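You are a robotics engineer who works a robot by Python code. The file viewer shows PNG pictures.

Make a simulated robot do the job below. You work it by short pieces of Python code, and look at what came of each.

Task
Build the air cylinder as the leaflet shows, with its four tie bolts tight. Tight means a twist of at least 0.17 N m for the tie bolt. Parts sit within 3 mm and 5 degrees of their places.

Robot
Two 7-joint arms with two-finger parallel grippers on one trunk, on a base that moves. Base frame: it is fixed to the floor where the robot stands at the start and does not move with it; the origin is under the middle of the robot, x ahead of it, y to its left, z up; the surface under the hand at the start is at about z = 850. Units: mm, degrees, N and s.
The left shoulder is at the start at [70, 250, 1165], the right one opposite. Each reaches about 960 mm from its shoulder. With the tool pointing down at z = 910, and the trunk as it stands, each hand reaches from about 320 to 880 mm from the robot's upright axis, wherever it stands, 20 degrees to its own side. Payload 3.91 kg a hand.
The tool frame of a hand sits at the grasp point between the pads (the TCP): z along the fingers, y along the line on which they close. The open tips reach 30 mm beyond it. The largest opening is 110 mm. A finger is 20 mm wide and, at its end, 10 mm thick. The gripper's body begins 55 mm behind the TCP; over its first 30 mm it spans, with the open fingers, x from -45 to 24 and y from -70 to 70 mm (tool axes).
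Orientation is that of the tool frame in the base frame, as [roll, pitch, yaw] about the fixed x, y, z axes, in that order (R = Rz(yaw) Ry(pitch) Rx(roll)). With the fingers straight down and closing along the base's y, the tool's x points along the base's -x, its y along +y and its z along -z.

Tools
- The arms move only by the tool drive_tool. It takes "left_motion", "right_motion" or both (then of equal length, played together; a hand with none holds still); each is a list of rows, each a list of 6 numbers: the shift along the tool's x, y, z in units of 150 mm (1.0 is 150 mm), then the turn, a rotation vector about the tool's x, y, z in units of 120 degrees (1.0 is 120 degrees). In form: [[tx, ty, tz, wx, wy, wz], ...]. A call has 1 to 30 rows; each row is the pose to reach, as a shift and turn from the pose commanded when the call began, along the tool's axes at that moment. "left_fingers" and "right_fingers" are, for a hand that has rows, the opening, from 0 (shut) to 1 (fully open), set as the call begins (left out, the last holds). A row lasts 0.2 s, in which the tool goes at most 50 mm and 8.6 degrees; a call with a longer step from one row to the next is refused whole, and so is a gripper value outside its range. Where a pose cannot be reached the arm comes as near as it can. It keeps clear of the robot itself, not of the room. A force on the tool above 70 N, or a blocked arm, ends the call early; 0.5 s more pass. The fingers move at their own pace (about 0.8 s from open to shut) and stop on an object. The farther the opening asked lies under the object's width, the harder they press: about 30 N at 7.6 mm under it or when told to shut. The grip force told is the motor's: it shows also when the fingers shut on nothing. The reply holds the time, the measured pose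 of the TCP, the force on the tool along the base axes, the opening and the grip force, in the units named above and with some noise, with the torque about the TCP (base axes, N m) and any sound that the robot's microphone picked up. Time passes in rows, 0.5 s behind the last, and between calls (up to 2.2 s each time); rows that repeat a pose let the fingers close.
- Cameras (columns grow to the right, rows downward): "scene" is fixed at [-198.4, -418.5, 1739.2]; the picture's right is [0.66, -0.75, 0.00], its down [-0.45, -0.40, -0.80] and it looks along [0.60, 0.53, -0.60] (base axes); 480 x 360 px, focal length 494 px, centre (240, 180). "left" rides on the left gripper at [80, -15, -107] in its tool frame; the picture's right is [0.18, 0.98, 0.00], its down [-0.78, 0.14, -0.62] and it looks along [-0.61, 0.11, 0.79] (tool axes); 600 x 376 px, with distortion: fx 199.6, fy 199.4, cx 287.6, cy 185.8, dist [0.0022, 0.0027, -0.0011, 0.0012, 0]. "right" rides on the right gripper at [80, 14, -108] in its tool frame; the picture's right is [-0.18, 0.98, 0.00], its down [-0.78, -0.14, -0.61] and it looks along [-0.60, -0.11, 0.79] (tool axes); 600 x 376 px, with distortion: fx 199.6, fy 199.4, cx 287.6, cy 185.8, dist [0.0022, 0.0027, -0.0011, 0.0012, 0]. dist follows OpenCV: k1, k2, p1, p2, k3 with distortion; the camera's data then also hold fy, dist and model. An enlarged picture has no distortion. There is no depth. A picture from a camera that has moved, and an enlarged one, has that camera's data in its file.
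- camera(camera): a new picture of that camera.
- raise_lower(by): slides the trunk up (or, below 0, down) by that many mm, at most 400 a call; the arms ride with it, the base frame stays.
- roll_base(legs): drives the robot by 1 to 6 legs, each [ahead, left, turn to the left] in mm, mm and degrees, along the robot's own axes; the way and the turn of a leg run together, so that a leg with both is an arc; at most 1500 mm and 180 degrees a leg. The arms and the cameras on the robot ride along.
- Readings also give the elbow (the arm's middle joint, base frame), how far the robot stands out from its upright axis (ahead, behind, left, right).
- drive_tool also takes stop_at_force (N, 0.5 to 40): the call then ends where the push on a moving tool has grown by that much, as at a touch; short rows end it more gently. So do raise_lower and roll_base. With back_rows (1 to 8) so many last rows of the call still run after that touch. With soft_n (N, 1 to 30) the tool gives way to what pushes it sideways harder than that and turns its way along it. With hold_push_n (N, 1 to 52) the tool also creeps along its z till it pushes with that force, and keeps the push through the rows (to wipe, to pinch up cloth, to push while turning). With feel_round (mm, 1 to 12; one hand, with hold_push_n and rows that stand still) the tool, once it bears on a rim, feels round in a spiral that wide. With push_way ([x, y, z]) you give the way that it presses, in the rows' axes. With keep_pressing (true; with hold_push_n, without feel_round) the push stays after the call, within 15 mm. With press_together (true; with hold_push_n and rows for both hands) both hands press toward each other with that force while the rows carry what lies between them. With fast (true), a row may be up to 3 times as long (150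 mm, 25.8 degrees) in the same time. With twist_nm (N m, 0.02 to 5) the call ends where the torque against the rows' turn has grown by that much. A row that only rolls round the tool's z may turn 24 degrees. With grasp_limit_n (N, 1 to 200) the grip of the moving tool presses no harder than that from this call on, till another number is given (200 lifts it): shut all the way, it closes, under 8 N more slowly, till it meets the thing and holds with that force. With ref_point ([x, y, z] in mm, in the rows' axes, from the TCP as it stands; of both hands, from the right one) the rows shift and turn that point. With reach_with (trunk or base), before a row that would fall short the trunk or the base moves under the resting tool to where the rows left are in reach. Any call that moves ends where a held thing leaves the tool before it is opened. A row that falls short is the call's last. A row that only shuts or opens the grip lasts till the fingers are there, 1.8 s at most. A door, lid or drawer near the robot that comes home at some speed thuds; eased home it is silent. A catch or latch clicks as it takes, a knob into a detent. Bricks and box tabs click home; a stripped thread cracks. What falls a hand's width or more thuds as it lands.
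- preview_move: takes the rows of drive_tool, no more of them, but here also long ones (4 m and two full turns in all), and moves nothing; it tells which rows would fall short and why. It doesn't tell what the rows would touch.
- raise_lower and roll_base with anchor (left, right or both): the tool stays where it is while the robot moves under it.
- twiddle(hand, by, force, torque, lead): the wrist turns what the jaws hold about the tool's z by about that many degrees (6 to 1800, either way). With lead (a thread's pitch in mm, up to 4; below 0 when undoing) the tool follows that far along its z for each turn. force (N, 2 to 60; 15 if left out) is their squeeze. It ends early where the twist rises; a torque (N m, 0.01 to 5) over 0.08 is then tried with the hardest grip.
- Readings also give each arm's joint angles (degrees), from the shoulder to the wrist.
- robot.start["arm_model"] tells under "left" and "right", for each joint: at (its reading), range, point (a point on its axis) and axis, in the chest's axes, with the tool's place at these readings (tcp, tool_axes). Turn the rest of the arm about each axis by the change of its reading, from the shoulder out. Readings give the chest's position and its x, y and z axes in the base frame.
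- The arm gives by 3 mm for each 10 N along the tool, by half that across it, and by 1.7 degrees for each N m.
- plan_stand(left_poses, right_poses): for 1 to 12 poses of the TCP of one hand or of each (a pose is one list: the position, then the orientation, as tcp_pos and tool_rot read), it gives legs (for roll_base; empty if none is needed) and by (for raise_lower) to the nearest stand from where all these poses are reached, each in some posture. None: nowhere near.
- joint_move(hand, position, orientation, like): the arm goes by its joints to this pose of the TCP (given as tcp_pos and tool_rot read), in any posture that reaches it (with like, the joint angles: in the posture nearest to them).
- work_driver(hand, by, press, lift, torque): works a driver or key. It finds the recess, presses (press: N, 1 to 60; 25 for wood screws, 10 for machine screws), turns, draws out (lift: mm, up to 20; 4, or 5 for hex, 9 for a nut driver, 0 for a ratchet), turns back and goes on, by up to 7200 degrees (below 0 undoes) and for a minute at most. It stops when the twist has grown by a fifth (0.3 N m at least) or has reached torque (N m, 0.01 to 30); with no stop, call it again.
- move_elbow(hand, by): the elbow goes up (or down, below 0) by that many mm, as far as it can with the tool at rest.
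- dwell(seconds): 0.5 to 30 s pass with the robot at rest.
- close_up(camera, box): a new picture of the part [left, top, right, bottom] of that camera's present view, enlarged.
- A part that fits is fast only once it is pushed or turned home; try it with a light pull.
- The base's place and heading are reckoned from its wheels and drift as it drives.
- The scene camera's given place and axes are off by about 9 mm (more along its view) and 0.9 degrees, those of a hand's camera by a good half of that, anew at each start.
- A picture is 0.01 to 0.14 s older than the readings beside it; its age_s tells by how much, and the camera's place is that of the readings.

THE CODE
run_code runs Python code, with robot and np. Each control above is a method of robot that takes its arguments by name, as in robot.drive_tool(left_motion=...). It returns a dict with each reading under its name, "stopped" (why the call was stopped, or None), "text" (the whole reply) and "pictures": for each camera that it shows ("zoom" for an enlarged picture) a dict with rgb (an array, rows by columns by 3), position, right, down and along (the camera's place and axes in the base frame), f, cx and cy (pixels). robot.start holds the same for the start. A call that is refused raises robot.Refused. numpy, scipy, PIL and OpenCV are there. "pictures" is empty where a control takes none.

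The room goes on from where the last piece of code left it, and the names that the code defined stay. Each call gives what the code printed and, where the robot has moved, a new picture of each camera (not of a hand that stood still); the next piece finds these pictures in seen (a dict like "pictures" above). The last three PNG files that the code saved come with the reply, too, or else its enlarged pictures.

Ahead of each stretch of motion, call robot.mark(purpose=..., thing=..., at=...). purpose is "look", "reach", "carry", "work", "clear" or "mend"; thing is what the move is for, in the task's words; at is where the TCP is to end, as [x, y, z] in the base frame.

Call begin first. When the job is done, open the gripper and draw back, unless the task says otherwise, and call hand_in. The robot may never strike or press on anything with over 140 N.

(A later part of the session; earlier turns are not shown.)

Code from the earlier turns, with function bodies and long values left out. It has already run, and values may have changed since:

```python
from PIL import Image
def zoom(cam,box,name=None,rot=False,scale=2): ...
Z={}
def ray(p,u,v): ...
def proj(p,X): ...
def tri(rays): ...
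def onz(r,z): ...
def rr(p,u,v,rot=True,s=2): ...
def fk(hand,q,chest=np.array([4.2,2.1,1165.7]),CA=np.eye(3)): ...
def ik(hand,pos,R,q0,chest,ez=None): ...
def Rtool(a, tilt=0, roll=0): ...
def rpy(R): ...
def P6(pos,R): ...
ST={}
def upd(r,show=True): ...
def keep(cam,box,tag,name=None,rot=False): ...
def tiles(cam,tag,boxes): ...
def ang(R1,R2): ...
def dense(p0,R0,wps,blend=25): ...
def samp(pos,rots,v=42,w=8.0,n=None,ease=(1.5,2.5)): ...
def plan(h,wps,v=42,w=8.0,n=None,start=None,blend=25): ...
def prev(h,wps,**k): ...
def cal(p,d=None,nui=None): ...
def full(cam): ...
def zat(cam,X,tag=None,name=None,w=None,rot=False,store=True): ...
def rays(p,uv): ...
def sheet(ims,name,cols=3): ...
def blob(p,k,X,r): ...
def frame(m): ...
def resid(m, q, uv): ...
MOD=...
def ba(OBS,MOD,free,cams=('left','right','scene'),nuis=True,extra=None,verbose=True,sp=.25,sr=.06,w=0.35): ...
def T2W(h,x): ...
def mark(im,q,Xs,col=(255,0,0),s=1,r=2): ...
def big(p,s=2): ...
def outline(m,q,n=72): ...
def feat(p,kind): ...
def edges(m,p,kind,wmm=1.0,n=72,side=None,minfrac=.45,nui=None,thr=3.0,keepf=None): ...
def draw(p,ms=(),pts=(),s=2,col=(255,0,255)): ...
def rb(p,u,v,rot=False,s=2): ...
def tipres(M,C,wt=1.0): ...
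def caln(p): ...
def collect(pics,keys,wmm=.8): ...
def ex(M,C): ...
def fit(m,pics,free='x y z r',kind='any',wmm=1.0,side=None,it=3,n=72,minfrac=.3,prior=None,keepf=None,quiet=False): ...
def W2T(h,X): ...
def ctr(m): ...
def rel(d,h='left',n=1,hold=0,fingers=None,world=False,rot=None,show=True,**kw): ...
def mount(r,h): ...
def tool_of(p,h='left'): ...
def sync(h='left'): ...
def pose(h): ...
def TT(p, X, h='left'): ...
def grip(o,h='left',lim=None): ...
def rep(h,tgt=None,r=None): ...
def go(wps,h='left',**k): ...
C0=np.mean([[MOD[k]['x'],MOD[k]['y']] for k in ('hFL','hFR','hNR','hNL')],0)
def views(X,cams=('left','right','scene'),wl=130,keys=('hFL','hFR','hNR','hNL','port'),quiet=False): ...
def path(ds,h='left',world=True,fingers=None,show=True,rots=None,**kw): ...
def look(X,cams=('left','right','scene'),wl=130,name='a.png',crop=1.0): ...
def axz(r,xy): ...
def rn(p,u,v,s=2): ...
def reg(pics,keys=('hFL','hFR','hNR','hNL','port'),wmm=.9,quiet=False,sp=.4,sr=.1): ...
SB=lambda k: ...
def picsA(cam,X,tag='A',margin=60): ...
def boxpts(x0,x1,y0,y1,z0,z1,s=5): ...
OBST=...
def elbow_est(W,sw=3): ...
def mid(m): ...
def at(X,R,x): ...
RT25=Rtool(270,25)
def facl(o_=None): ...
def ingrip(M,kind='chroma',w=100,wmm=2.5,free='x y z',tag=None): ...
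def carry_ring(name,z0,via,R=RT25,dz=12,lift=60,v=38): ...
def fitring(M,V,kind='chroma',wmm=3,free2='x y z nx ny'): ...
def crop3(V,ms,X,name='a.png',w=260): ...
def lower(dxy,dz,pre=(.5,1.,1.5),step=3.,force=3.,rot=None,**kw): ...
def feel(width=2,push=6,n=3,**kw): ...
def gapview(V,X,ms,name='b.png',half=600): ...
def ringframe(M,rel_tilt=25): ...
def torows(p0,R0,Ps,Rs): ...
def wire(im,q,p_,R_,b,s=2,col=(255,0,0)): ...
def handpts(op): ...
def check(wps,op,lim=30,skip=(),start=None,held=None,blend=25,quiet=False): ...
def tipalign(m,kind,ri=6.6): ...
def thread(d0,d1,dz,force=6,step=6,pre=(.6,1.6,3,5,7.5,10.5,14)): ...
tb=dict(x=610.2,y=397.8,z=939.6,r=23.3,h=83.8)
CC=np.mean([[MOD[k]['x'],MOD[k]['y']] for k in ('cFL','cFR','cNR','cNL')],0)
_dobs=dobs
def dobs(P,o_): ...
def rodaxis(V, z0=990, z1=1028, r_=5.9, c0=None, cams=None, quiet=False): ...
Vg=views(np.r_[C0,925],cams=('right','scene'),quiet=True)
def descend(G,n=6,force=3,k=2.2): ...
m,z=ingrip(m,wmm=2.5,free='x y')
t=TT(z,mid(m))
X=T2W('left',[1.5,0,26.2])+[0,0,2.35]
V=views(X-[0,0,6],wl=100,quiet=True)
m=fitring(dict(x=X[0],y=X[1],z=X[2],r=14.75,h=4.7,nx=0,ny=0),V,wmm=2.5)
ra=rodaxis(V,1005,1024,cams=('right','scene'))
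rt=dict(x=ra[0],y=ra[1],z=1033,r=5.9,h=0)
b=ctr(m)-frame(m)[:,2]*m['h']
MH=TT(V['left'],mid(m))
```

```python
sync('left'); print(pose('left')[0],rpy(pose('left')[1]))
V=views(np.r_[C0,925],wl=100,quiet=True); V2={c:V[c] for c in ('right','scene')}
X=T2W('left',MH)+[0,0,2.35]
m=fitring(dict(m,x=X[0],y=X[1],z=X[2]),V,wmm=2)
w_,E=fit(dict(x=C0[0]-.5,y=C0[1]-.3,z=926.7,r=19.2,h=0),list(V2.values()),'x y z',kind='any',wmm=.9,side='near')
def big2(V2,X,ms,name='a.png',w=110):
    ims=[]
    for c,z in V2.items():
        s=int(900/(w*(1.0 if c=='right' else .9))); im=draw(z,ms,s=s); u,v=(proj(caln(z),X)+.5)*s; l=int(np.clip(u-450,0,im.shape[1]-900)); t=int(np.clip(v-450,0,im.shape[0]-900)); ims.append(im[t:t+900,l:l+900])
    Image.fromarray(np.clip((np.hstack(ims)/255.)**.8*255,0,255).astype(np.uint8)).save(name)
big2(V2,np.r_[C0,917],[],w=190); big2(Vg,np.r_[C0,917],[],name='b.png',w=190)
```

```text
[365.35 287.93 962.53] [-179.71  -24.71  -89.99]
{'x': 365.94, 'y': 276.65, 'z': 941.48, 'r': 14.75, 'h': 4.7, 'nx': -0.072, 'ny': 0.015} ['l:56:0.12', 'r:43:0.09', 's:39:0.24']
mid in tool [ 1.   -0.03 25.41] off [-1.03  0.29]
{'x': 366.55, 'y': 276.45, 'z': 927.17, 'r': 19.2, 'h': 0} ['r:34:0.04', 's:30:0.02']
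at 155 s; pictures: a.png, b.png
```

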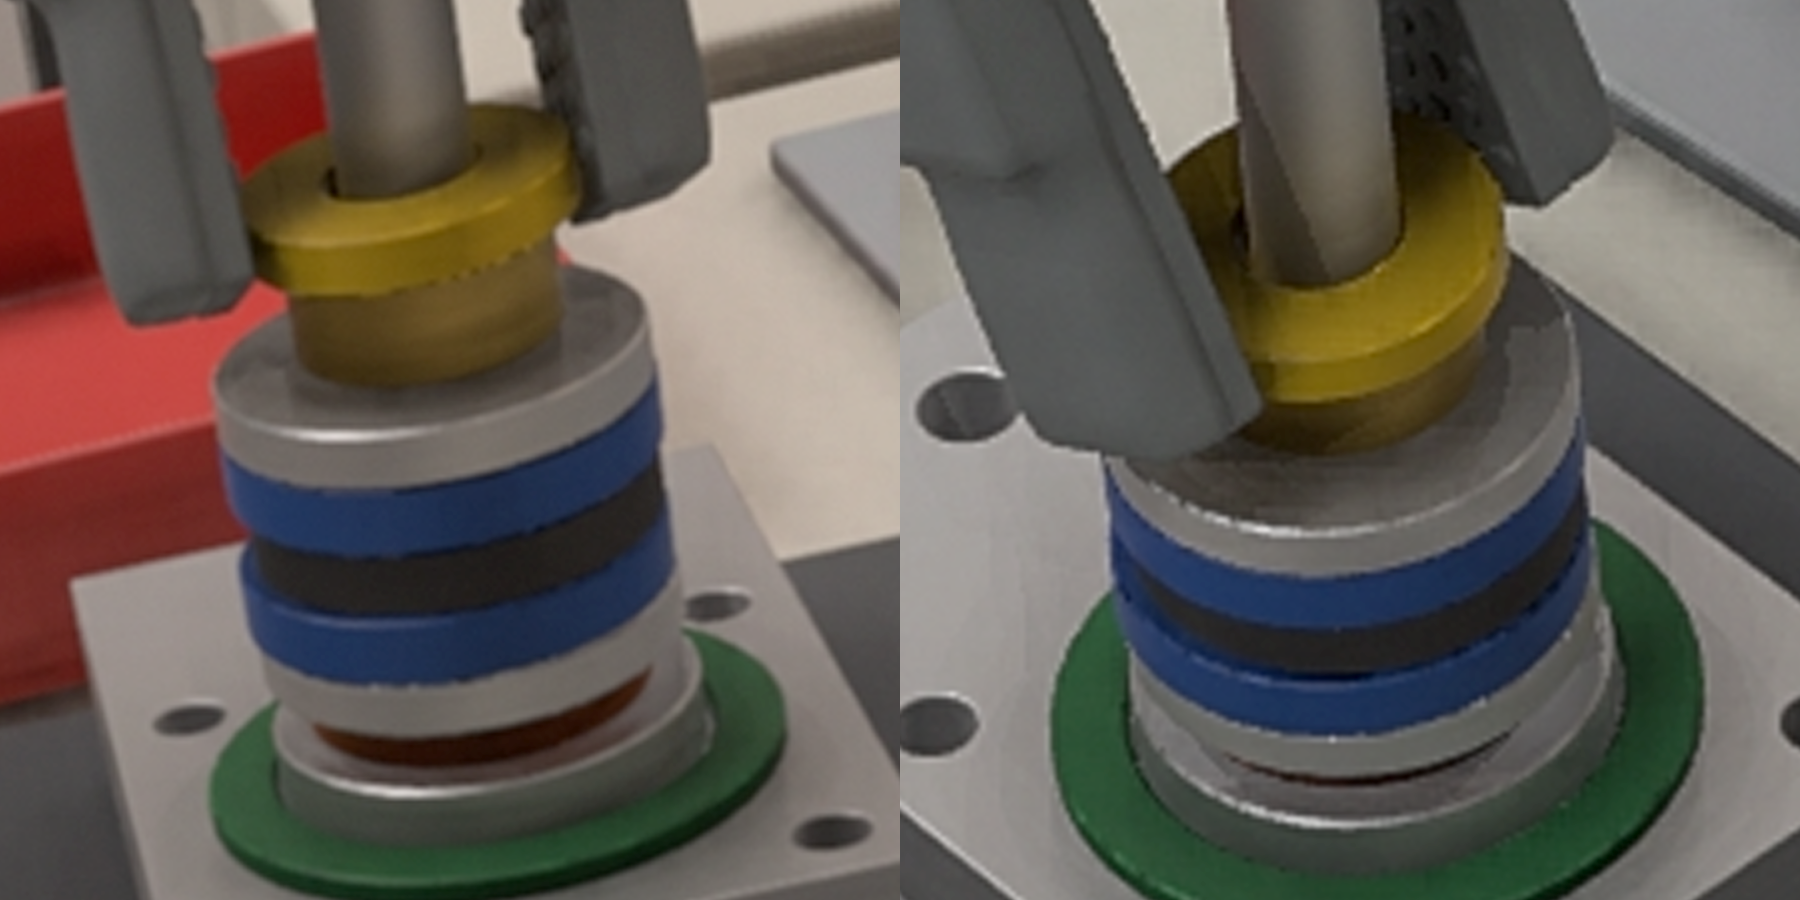

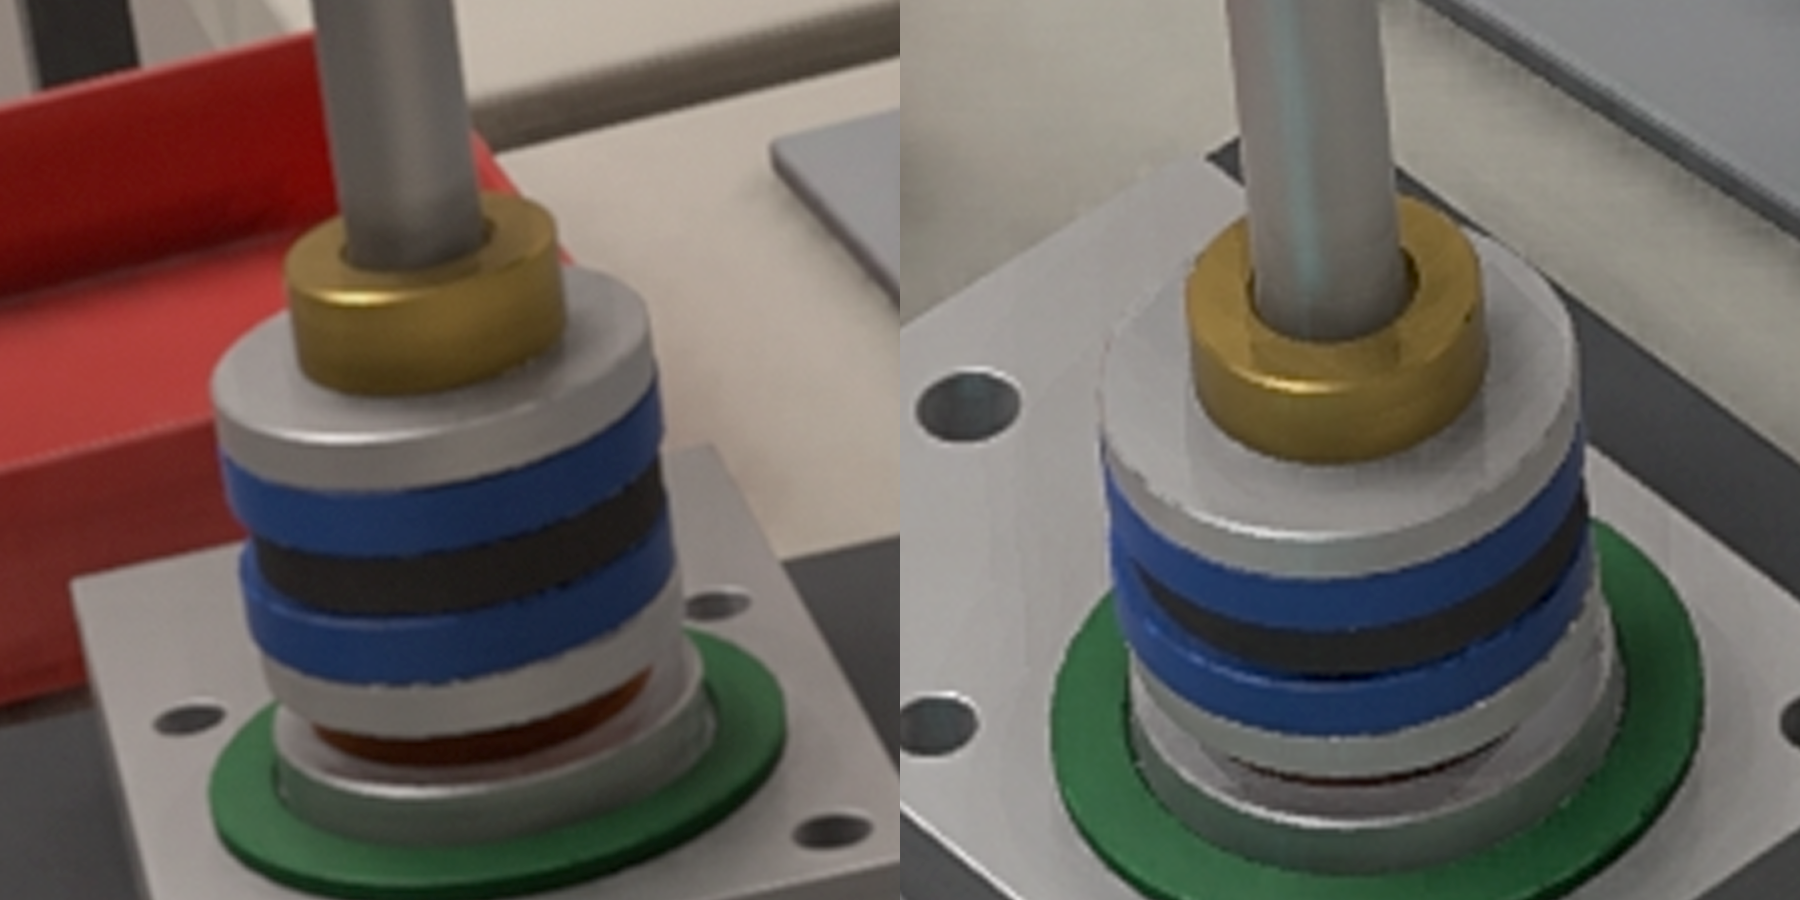

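```python
def grip(o,h='left',lim=None):
    kw={} if lim is None else dict(grasp_limit_n=lim)
    r=upd(robot.drive_tool(**{h+'_motion':[[0,0,0,0,0,0]],h+'_fingers':o/110.},**kw),False)
    print('grip',ST['time'],ST[h+'_opening'],ST[h+'_grasp_force'],ST[h+'_wrist_force'],r['stopped'],[l for l in r['text'].split('\n') if 'heard' in l]); return r
robot.mark(purpose='work',thing='yellow bumper ring',at=list(pose('left')[0]+[.6,0,-1.5]))
r=path([[.6,0,-z] for z in (1.5,3,4.5,6,7)],stop_at_force=14)
```

```text
t=156.9 left pos [368.1 289.5 960.5] rot [-179.9, -25.1, -89.9] F [-1.3, 0.4, 2.2] T [0.01, -0.01, -0.02] open 29.1 grip 19.3
   q [97.8, 75.7, -104.9, 124.6, 105.2, -64.3, 133.7] elbow [111.2, 635.4, 1179.3] chest [-78.3, 0.6, 1170.0]
   err [2.15 1.57 4.97] [-0.39  0.18  0.01]
   >> stopped in row 5 (left hand): the force on the tool changed by as much as was asked; the commanded pose now lies on the row's line, as far along as the tool got ["stopped in row 5 (left hand): the force on the tool changed by as much as was asked; the commanded pose now lies on the row's line, as far along as the tool got"]
at 157 s; pictures: scene
```

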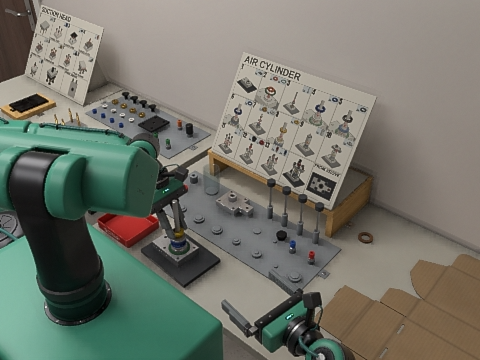

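```python
sync('left'); p,R=pose('left'); RV0=Rtool(270)
GT=at((610.2,397.8,939.6),RV0,[0,0,14])
W=[(p+R@[-12,0,-70],Rtool(270,23),25),((530,385,1020),Rtool(270,5),45),(GT[0]+[0,0,30],RV0)]
OBST.pop('yellow',None)
c=check(W,60,lim=20)
if c>4:
    robot.mark(purpose='clear',thing='yellow bumper ring',at=list(W[0][0]))
    grip(60)
    robot.mark(purpose='reach',thing='cylinder tube',at=list(GT[0]))
    r=go(W,v=34,hold=1)
```

```text
clear: rod/body 8.5 at [367. 289. 962.]; tube/finger 15.3 at [610. 398. 984.] | lowest finger 930.6
grip 157.6 59.9 0.0 [-1.1, -0.8, -0.1] None []
t=160.2 left pos [611.  397.3 984.5] rot [-179.8, 0.1, -90.5] F [-0.8, 0.1, 0.4] T [0.04, 0.01, 0.0] open 59.9 grip 0.1
   q [98.8, 48.8, -103.9, 75.3, 97.3, -84.3, 115.1] elbow [266.2, 539.9, 1210.9] chest [-77.5, 0.1, 1172.8]
   err [ 0.8 -0.5  0.9] [ 0.1 -0.2 -0.5]
at 160 s; pictures: scene, left
```

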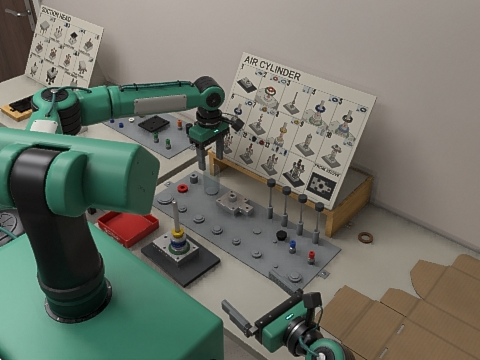

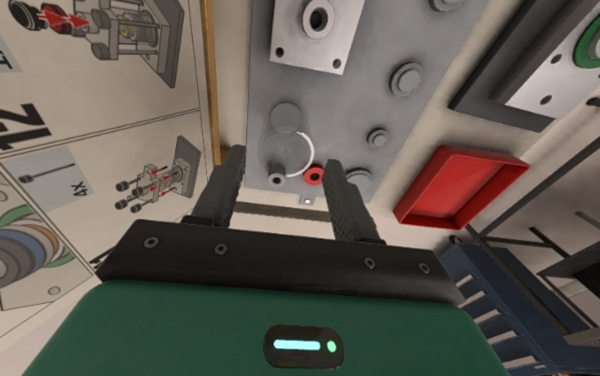

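```python
sync('left'); print(pose('left')[0],rpy(pose('left')[1]))
Vg=views(np.r_[C0,925],cams=('right','scene'),quiet=True)
g,E=fit(dict(x=C0[0]-.4,y=C0[1],z=940.5,r=14.75,h=4.7,nx=0,ny=0),list(Vg.values()),'x y z nx ny',kind='any',wmm=1.2)
z=zat('left',ctr(tb),'O',w=130); zr=zat('right',ctr(tb),store=False); zs=zat('scene',ctr(tb),store=False)
Image.fromarray(draw(z,[dict(tb,h=0),dict(tb,h=0,r=20.2)])).save('b.png')
crop3(Vg,[g],np.r_[C0,925]); sheet([draw(zr,[dict(tb,h=0)],s=1),draw(zs,[dict(tb,h=0)],s=1)],'c.png',cols=2)
```

```text
[611.39 397.04 985.77] [-179.96    0.13  -90.37]
{'x': 367.3, 'y': 276.23, 'z': 941.85, 'r': 14.75, 'h': 4.7, 'nx': -0.0, 'ny': 0.006} ['r:62:0.09', 's:62:0.20']
at 160 s; pictures: b.png, a.png, c.png
```

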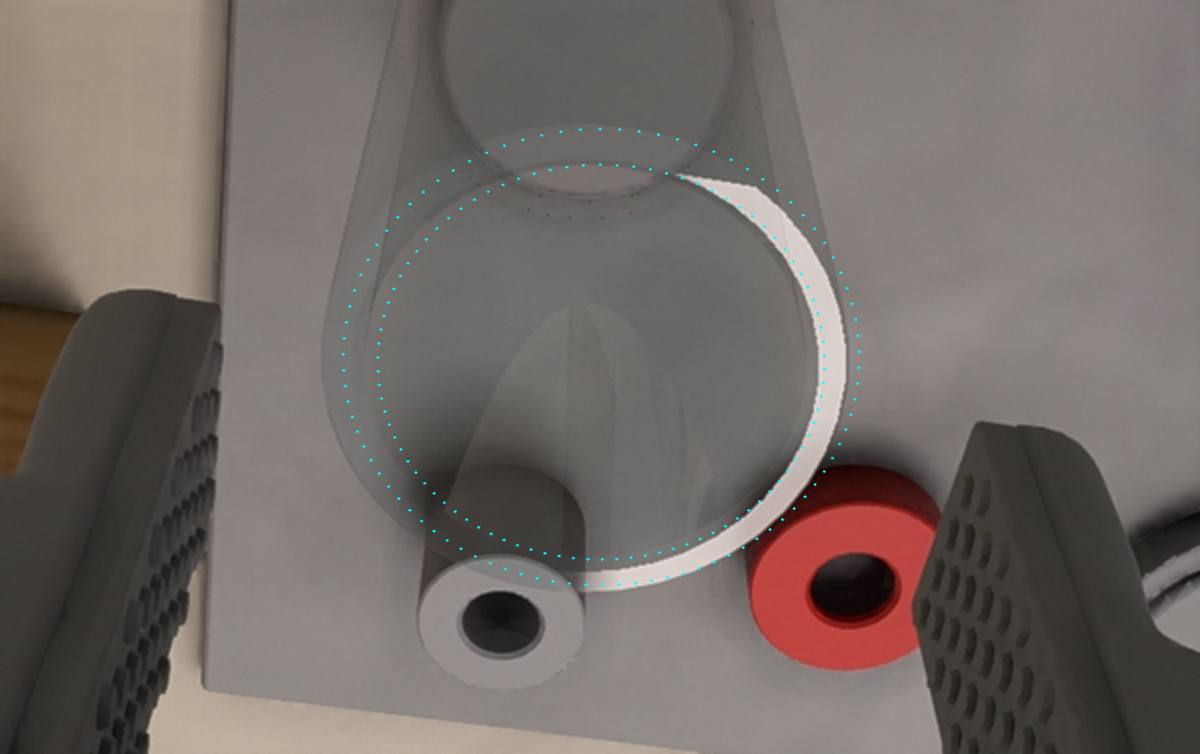

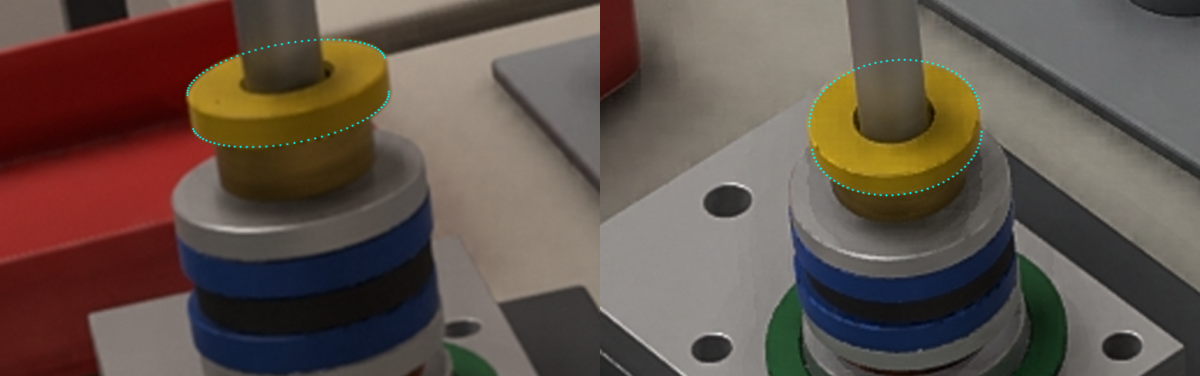

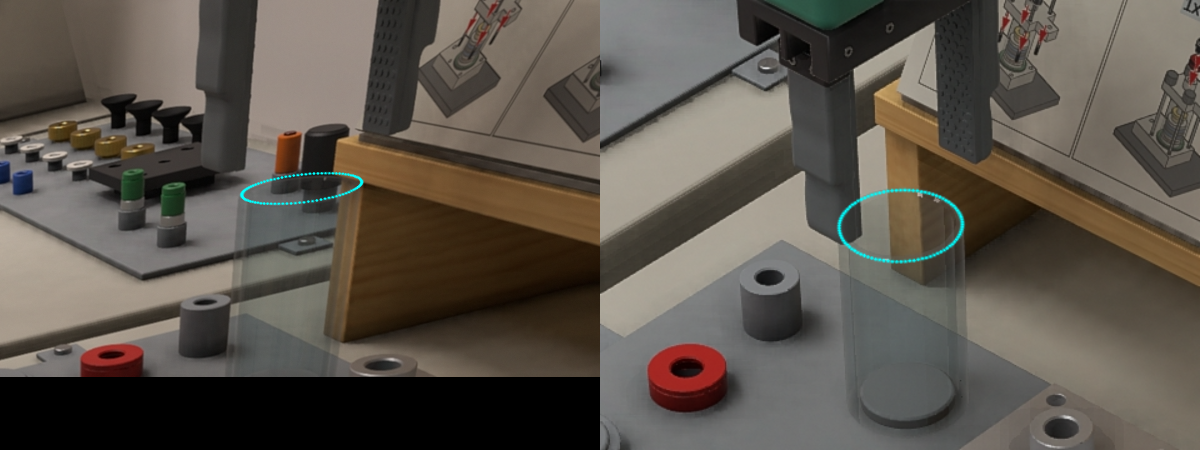

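```python
m,E=fit(dict(tb,x=611.7,h=0,r=23.6),[z],'x y r',kind='any',wmm=.8)
mi,E=fit(dict(m,r=20.6),[z],'r',kind='any',wmm=.6)
tb.update(r=m['r']); TRI=mi['r']
GT=at(ctr(m),RV0,[0,0,13.5])
robot.mark(purpose='reach',thing='cylinder tube',at=list(GT[0]))
r=descend(GT,n=6,k=3)
Image.fromarray(draw(z,[m,mi])).save('a.png')
```

```text
{'x': 611.73, 'y': 398.48, 'z': 939.6, 'r': 23.76, 'h': 0} ['l:50:0.04']
{'x': 611.73, 'y': 398.48, 'z': 939.6, 'r': 20.53, 'h': 0} ['l:23:0.10']
t=162.0 left pos [611.1 399.7 953.8] rot [-179.9, 0.1, -89.8] F [0.2, -0.7, -0.8] T [0.04, -0.04, 0.0] open 59.9 grip 0.0
   q [97.7, 48.5, -106.4, 75.0, 97.5, -80.9, 115.4] elbow [267.6, 537.1, 1199.4] chest [-75.8, 1.1, 1168.6]
   err [-0.63  1.22  0.7 ] [ 0.1 -0.1  0.2]
at 162 s; pictures: scene, left, a.png
```

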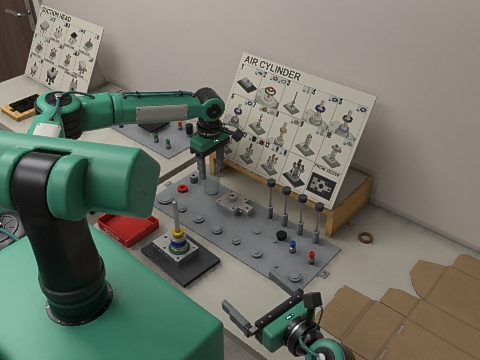

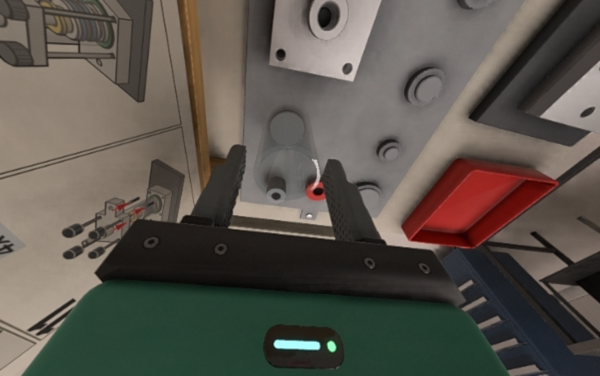

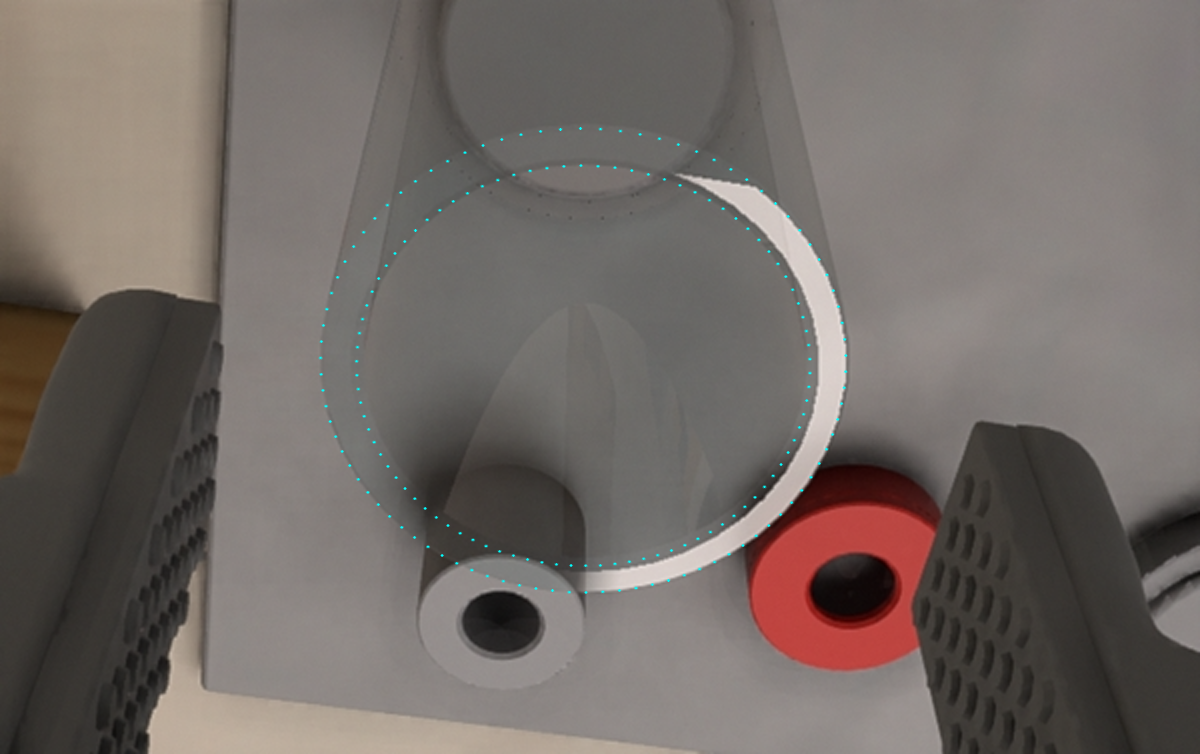

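```python
m,z=ingrip(m,kind='any',w=140,wmm=1.6,free='x y'); t=TT(z,ctr(m))
Image.fromarray(draw(z,[m])).save('a.png')
```

```text
{'x': 610.28, 'y': 398.48, 'z': 939.6, 'r': 23.76, 'h': 0} ['l:55:0.06']
pose [610.95 398.34 953.6 ] [-179.99    0.14  -89.87] mid in tool [-0.11  0.67 14.  ]
at 162 s; pictures: a.png
```

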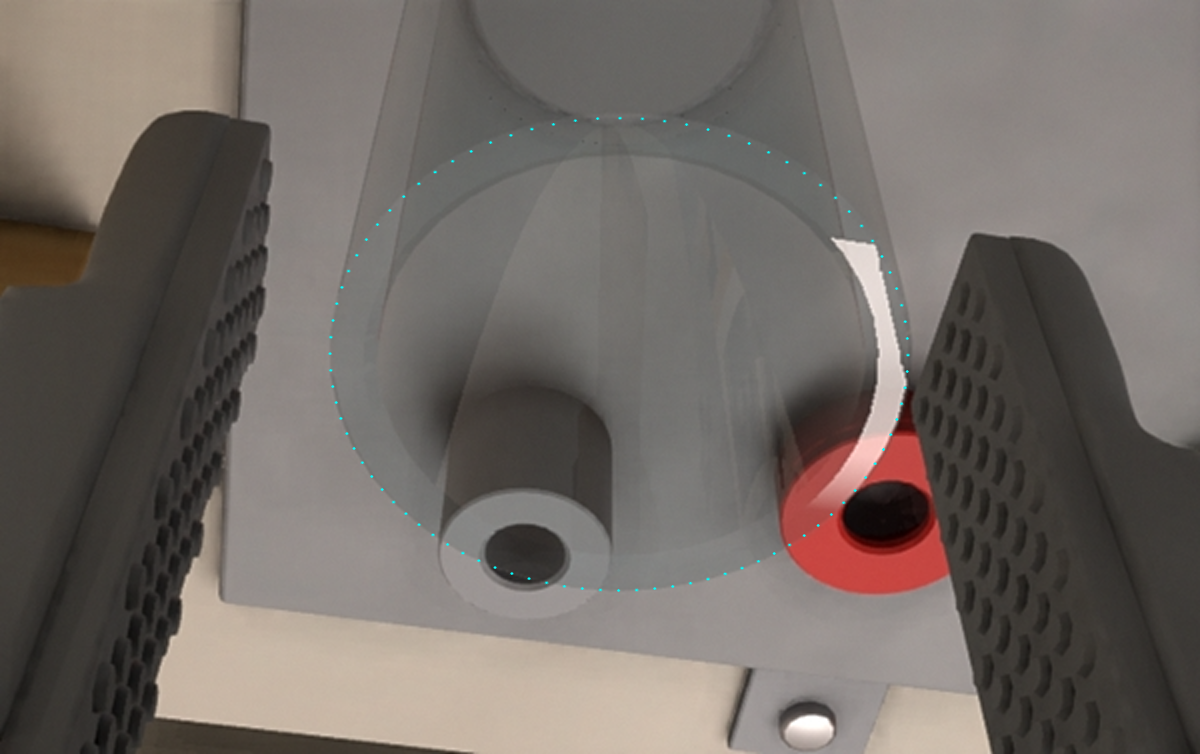

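```python
robot.mark(purpose='reach',thing='cylinder tube',at=list(pose('left')[0]))
r=grip(0,lim=26)
if 43<ST['left_opening']<49:
    p,R=pose('left'); L_=97.8
    W=[(p+[0,0,70],RV0,30),((440,312,1050+L_+8),RV0,40),((C0[0],C0[1],1050+L_),RV0,14),((C0[0],C0[1],990+L_),RV0)]
    th=np.linspace(0,2*np.pi,40); held=np.array([[23.8*np.cos(a_),23.8*np.sin(a_),z_] for a_ in th for z_ in np.linspace(14,97.8,18)])
    robot.mark(purpose='carry',thing='cylinder tube',at=[C0[0],C0[1],888.6+L_])
    if check(W,47,lim=25,skip=('tube',),held=held)>6:
        r=go(W,v=32,show=False); r=go([((C0[0]-.7,C0[1],933+L_),RV0)],v=16,hold=1)
```

```text
grip 162.9 47.4 23.0 [-0.7, -0.4, 0.2] None []
  clear: rod/held 17.7 at [ 381.  283. 1149.] | lowest finger 925.6
t=168.2 left pos [ 367.2  275.4 1028.6] rot [-180.0, 0.0, -89.8] F [-0.4, 0.1, -0.3] T [-0.01, 0.0, -0.01] open 47.4 grip 23.3
   q [110.8, 62.8, -105.0, 127.3, 99.5, -87.2, 153.2] elbow [178.4, 599.7, 1235.9] chest [-77.1, 0.7, 1168.7]
   err [ 0.76 -0.93 -2.2 ] [ 0.  -0.   0.2]
at 168 s; pictures: scene, left
```

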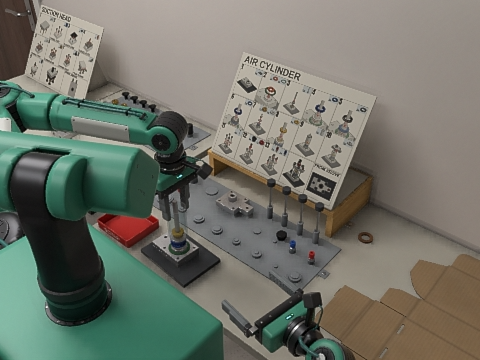

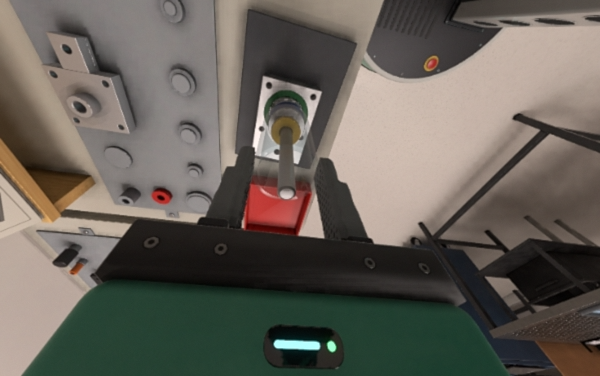

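```python
sync('left'); print(pose('left')[0],rpy(pose('left')[1]))
V=views(np.r_[C0,935],wl=130,quiet=False); V2={c:V[c] for c in ('right','scene')}
Xb=T2W('left',[0,0,97.8]); print(Xb)
a0=rodaxis(V,Xb[2]+1,Xb[2]+12,r_=23.7,c0=Xb[:2],cams=('right','scene'))
a1=rodaxis(V,Xb[2]+25,Xb[2]+45,r_=23.7,c0=Xb[:2],cams=('right','scene'))
bot=dict(x=a0[0],y=a0[1],z=Xb[2],r=23.7,h=0)
big2(V2,np.r_[C0,935],[bot,dict(x=C0[0],y=C0[1],z=927,r=19.3,h=0)],w=200)
Image.fromarray(draw(V['left'],[bot,dict(x=C0[0],y=C0[1],z=927,r=19.3,h=0)])).save('b.png')
```

```text
[ 366.98  275.32 1029.32] [179.89   0.14 -89.84]
reg ('left', 'g68') ['hFL', 'hNR', 'hFR'] [-0.11  0.    0.08 -0.   -0.05  0.05]
reg ('right', 'g69') ['hFL', 'hFR', 'hNL', 'hNR'] [ 0.16 -0.   -0.    0.11  0.07 -0.01]
reg ('scene', 'g70') ['hFR', 'hNR', 'hNL', 'port'] [-0.04 -0.03  0.15 -0.    0.    0.  ]
[366.79 275.55 931.52]
axis [367.4  275.27] [('right', np.float64(0.0), np.float64(24.0)), ('scene', np.float64(0.0), np.float64(23.9))]
axis [367.47 275.35] [('right', np.float64(0.0), np.float64(23.95)), ('scene', np.float64(0.05), np.float64(23.95))]
at 168 s; pictures: a.png, b.png
```

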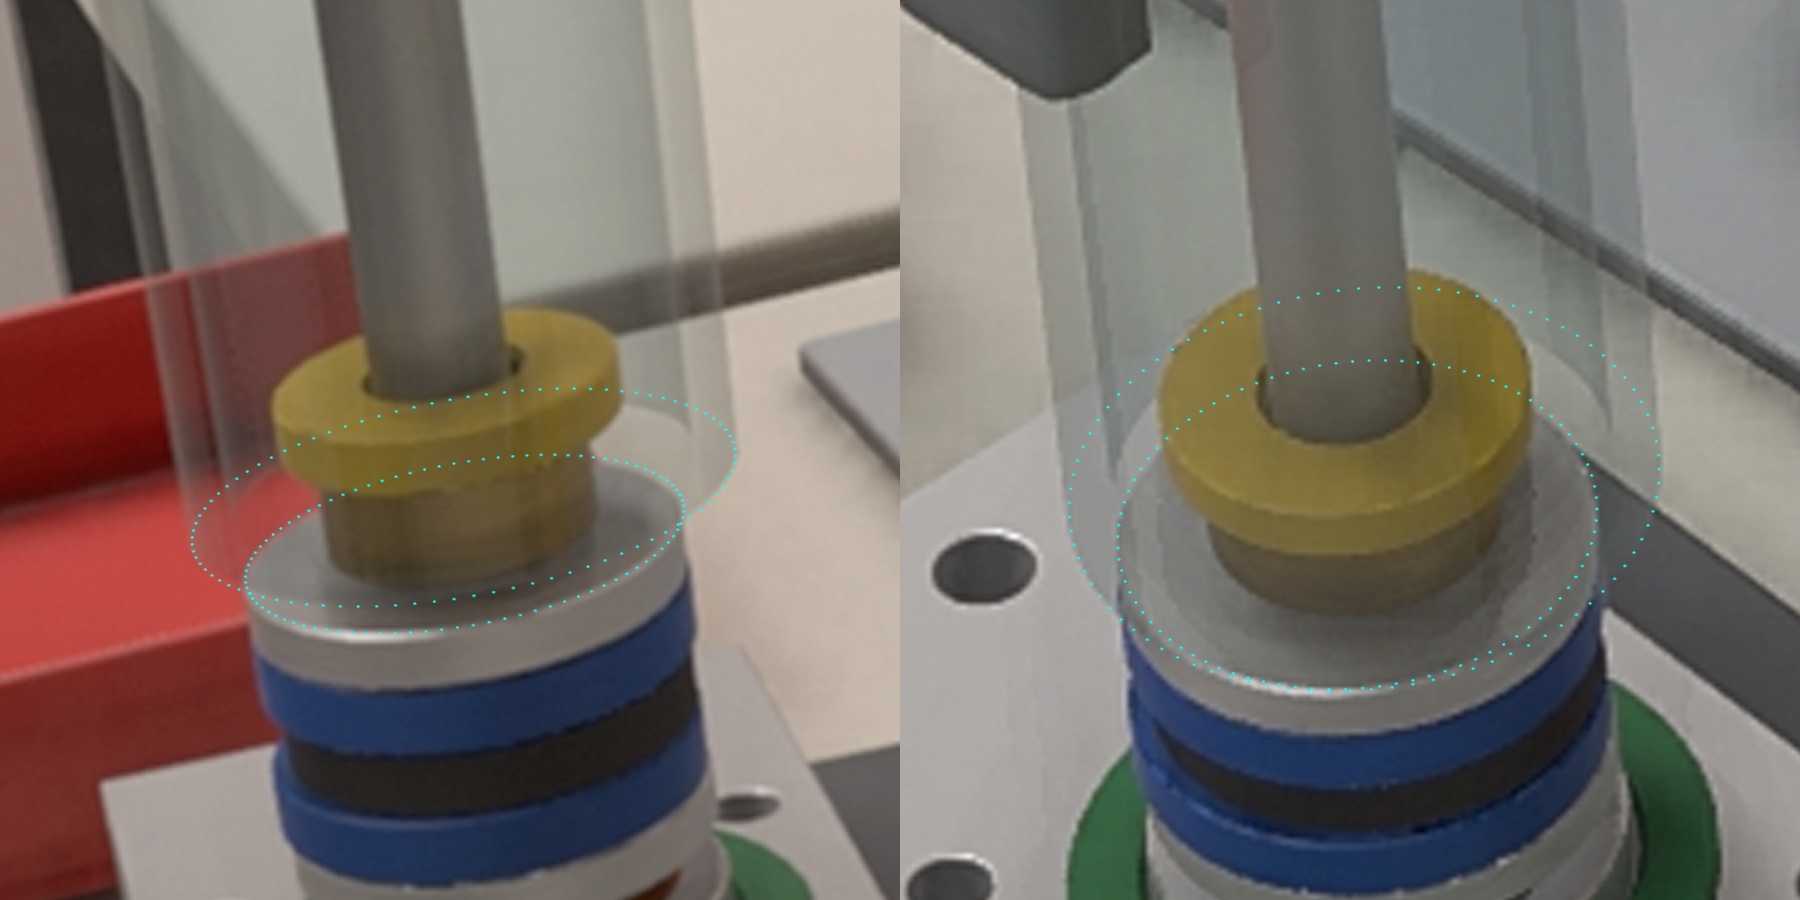

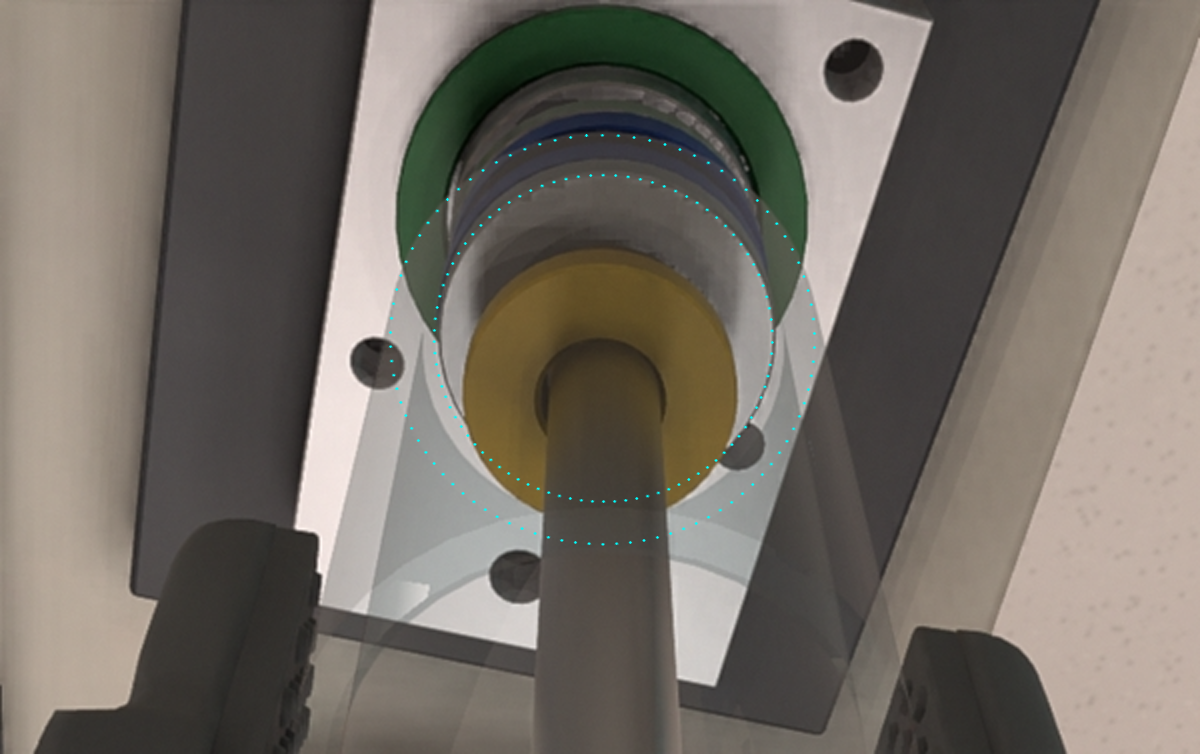

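```python
robot.mark(purpose='carry',thing='cylinder tube',at=list(pose('left')[0]+[-.35,1.1,-43]))
r=thread([-.35,1.1],[-.45,1.1],44.5,force=7,step=3,pre=(.5,1.2,2.2,3.6,5.3,7.5,10))
look(np.r_[C0,905],crop=.55,wl=110)
```

```text
t=172.9 left pos [366.2 276.3 987.2] rot [-179.9, 0.0, -89.8] F [0.8, -0.5, 0.4] T [0.01, -0.08, -0.01] open 47.4 grip 23.0
   q [106.0, 63.2, -106.9, 128.1, 93.8, -83.5, 153.8] elbow [182.3, 599.7, 1218.9] chest [-77.0, 0.7, 1168.8]
   err [-0.33 -0.12  2.38] [-0.14 -0.21  0.04]
   >> stopped in row 19 (left hand): the force on the tool changed by as much as was asked; the commanded pose now lies on the row's line, as far along as the tool got ["stopped in row 19 (left hand): the force on the tool changed by as much as was asked; the commanded pose now lies on the row's line, as far along as the tool got"]
at 173 s; pictures: scene, left, a.png
```

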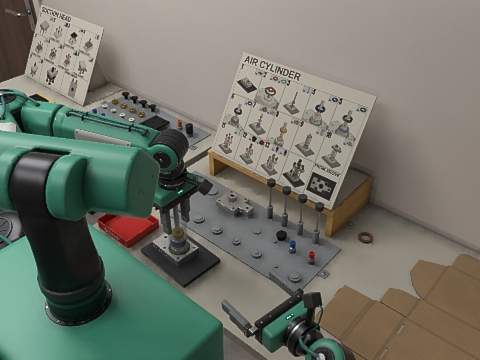

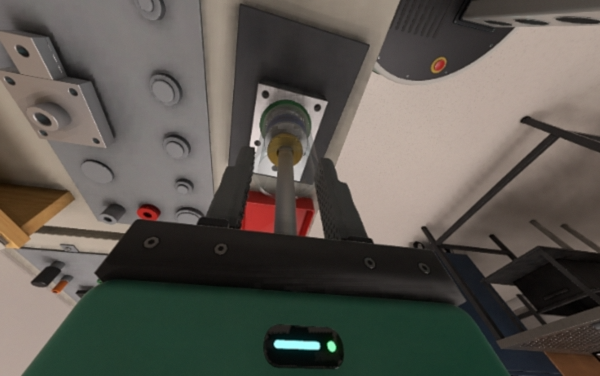

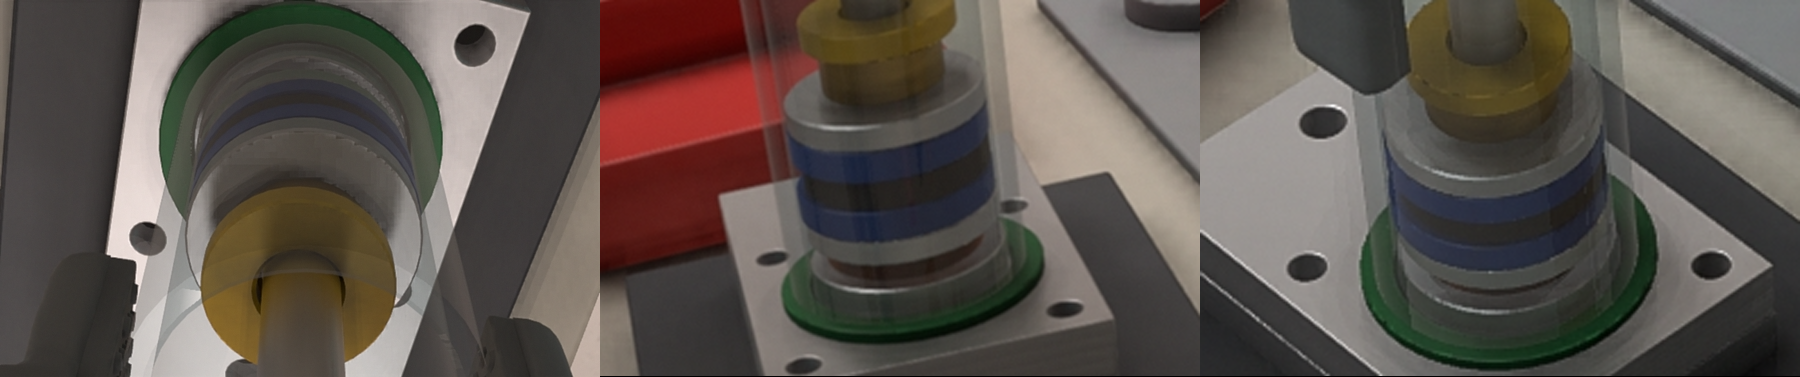

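```python
def heading(ks):
    P=np.array([[MOD[k]['x'],MOD[k]['y']] for k in ks]); P=P-P.mean(0); Q=np.array([[26,26],[26,-26],[-26,-26],[-26,26.]])
    return np.degrees(np.arctan2((Q[:,0]*P[:,1]-Q[:,1]*P[:,0]).sum(),(Q*P).sum()))
HB=heading(('hFL','hFR','hNR','hNL')); HC=heading(('cFL','cFR','cNR','cNL')); print(HB,HC)
s4=Z['s4']
top=onz(rn(s4,464,487),MOD['cNR']['z']); print('corner top',top,'bottom',axz(rn(s4,465,541),top[:2]))
top=onz(rn(s4,631,502),MOD['cNR']['z']); print('ear corner',top,'bottom',axz(rn(s4,631,555),top[:2]))
print('boss top',axz(rn(s4,450,305),CC))
print('stand corner',tri([rn(Z['right_B_rod'],826,80),rn(Z['srod'],668,272)]), 'leaflet corner',tri([rn(Z['right_B_rod'],862,60),rn(Z['srod'],704,270)]))
sc=full('scene'); lf=robot.start['pictures']['left']
print('leaflet top left', axz(ray(cal(sc),243.5,52.5),(760,440)))
zr=zat('right',(601,300,870),store=False,name='a.png')
```

```text
-3.4926903376960006 0.300116097198252
corner top [568.41 275.21 878.12] bottom (np.float64(861.8857170527746), np.float64(0.13201691339195504))
ear corner [589.46 243.2  878.12] bottom (np.float64(862.2099850490713), np.float64(0.17323225172132745))
boss top (np.float64(893.9881477200961), np.float64(0.0014150754603643985))
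stand corner (array([669.93, 469.28, 938.94]), [np.float64(0.14349786447242197), np.float64(0.14349786447234186)]) leaflet corner (array([671.09, 457.66, 944.07]), [np.float64(0.06429285691761308), np.float64(0.0642928569176047)])
leaflet top left (np.float64(1226.4762712267566), np.float64(24.64970852288118))
at 173 s; pictures: a.png
```

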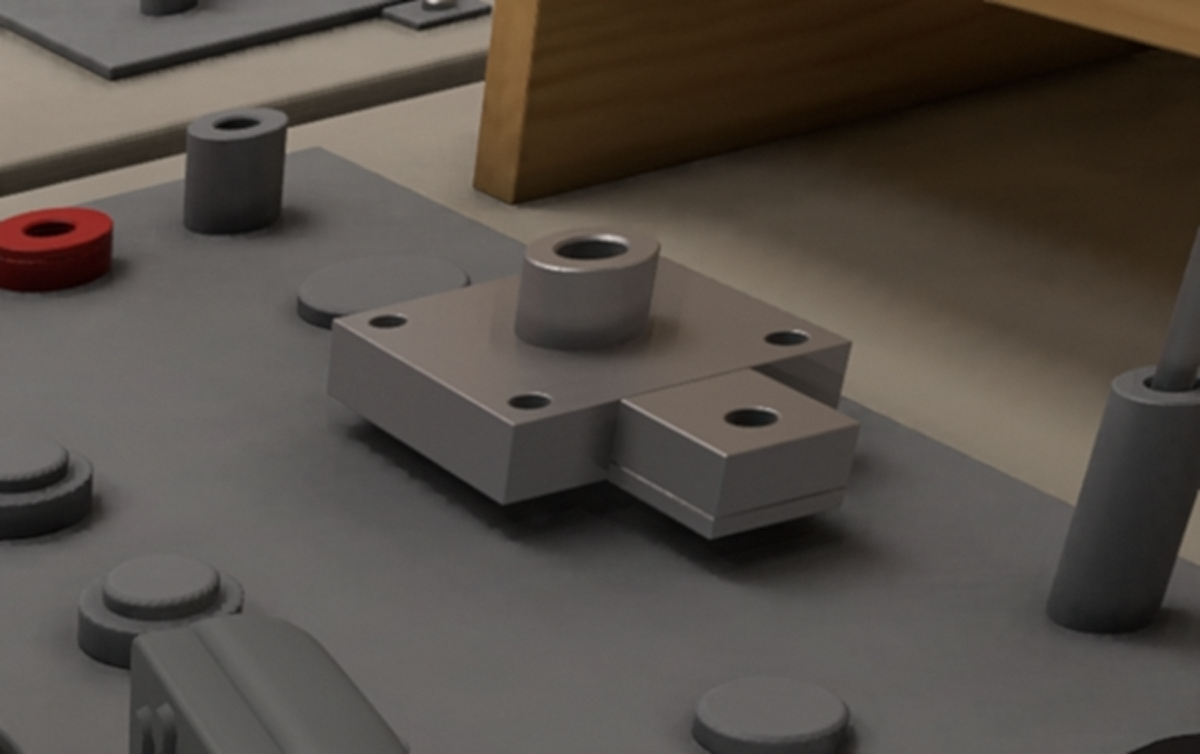

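```python
def dobs(P,o_):
    if o_=='leaflet':
        m_=(P[:,1]>-40)&(P[:,1]<475)
        if not m_.any(): return 99.
        Q=P[m_]; return np.where(Q[:,2]>940,(670+(Q[:,2]-940)*.30-Q[:,0])*.95,670-Q[:,0]).min()
    if len(o_)==4: return _dobs(P,o_)
    x,y,hx,hy,zt_=o_; d=np.stack([np.abs(P[:,0]-x)-hx,np.abs(P[:,1]-y)-hy,P[:,2]-zt_],1)
    return (np.linalg.norm(np.maximum(d,0),axis=1)+np.minimum(d.max(1),0)).min()
OBST['leaflet']='leaflet'; OBST['tube']=(C0[0],C0[1],24,973.3)
sync('left'); p,R=pose('left'); RC=Rtool(270+HC)
GC=(np.array([CC[0],CC[1]-2,890.5]),RC)
W=[(p+[0,14,22],R,8),(p+[6,40,36],R,14),((540,320,1000),RC,40),(GC[0]+[-2,0,45],RC)]
c=check(W,78,lim=20)
if c>4:
    robot.mark(purpose='clear',thing='cylinder tube',at=list(W[1][0]))
    grip(78)
    robot.mark(purpose='reach',thing='top cap',at=list(GC[0]))
    r=go(W,v=30,hold=1)
```

```text
clear: rod/body 8.4 at [366. 279. 987.]; tube/finger 13.9 at [366. 279. 987.]; leaflet/finger 16.8 at [599. 307. 936.] | lowest finger 905.5
grip 173.7 78.1 0.1 [-0.6, 0.4, -0.5] None []
t=176.9 left pos [600.8 306.5 937.5] rot [-179.9, 0.0, -89.8] F [0.8, -0.5, 0.1] T [0.01, -0.02, -0.02] open 78.1 grip 0.1
   q [96.5, 43.1, -106.5, 81.3, 96.5, -78.6, 127.2] elbow [294.1, 509.2, 1195.7] chest [-77.9, -0.5, 1168.8]
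   err [ 1.74 -0.    2.  ] [ 0.  -0.1 -0.1]
at 177 s; pictures: scene, left
```

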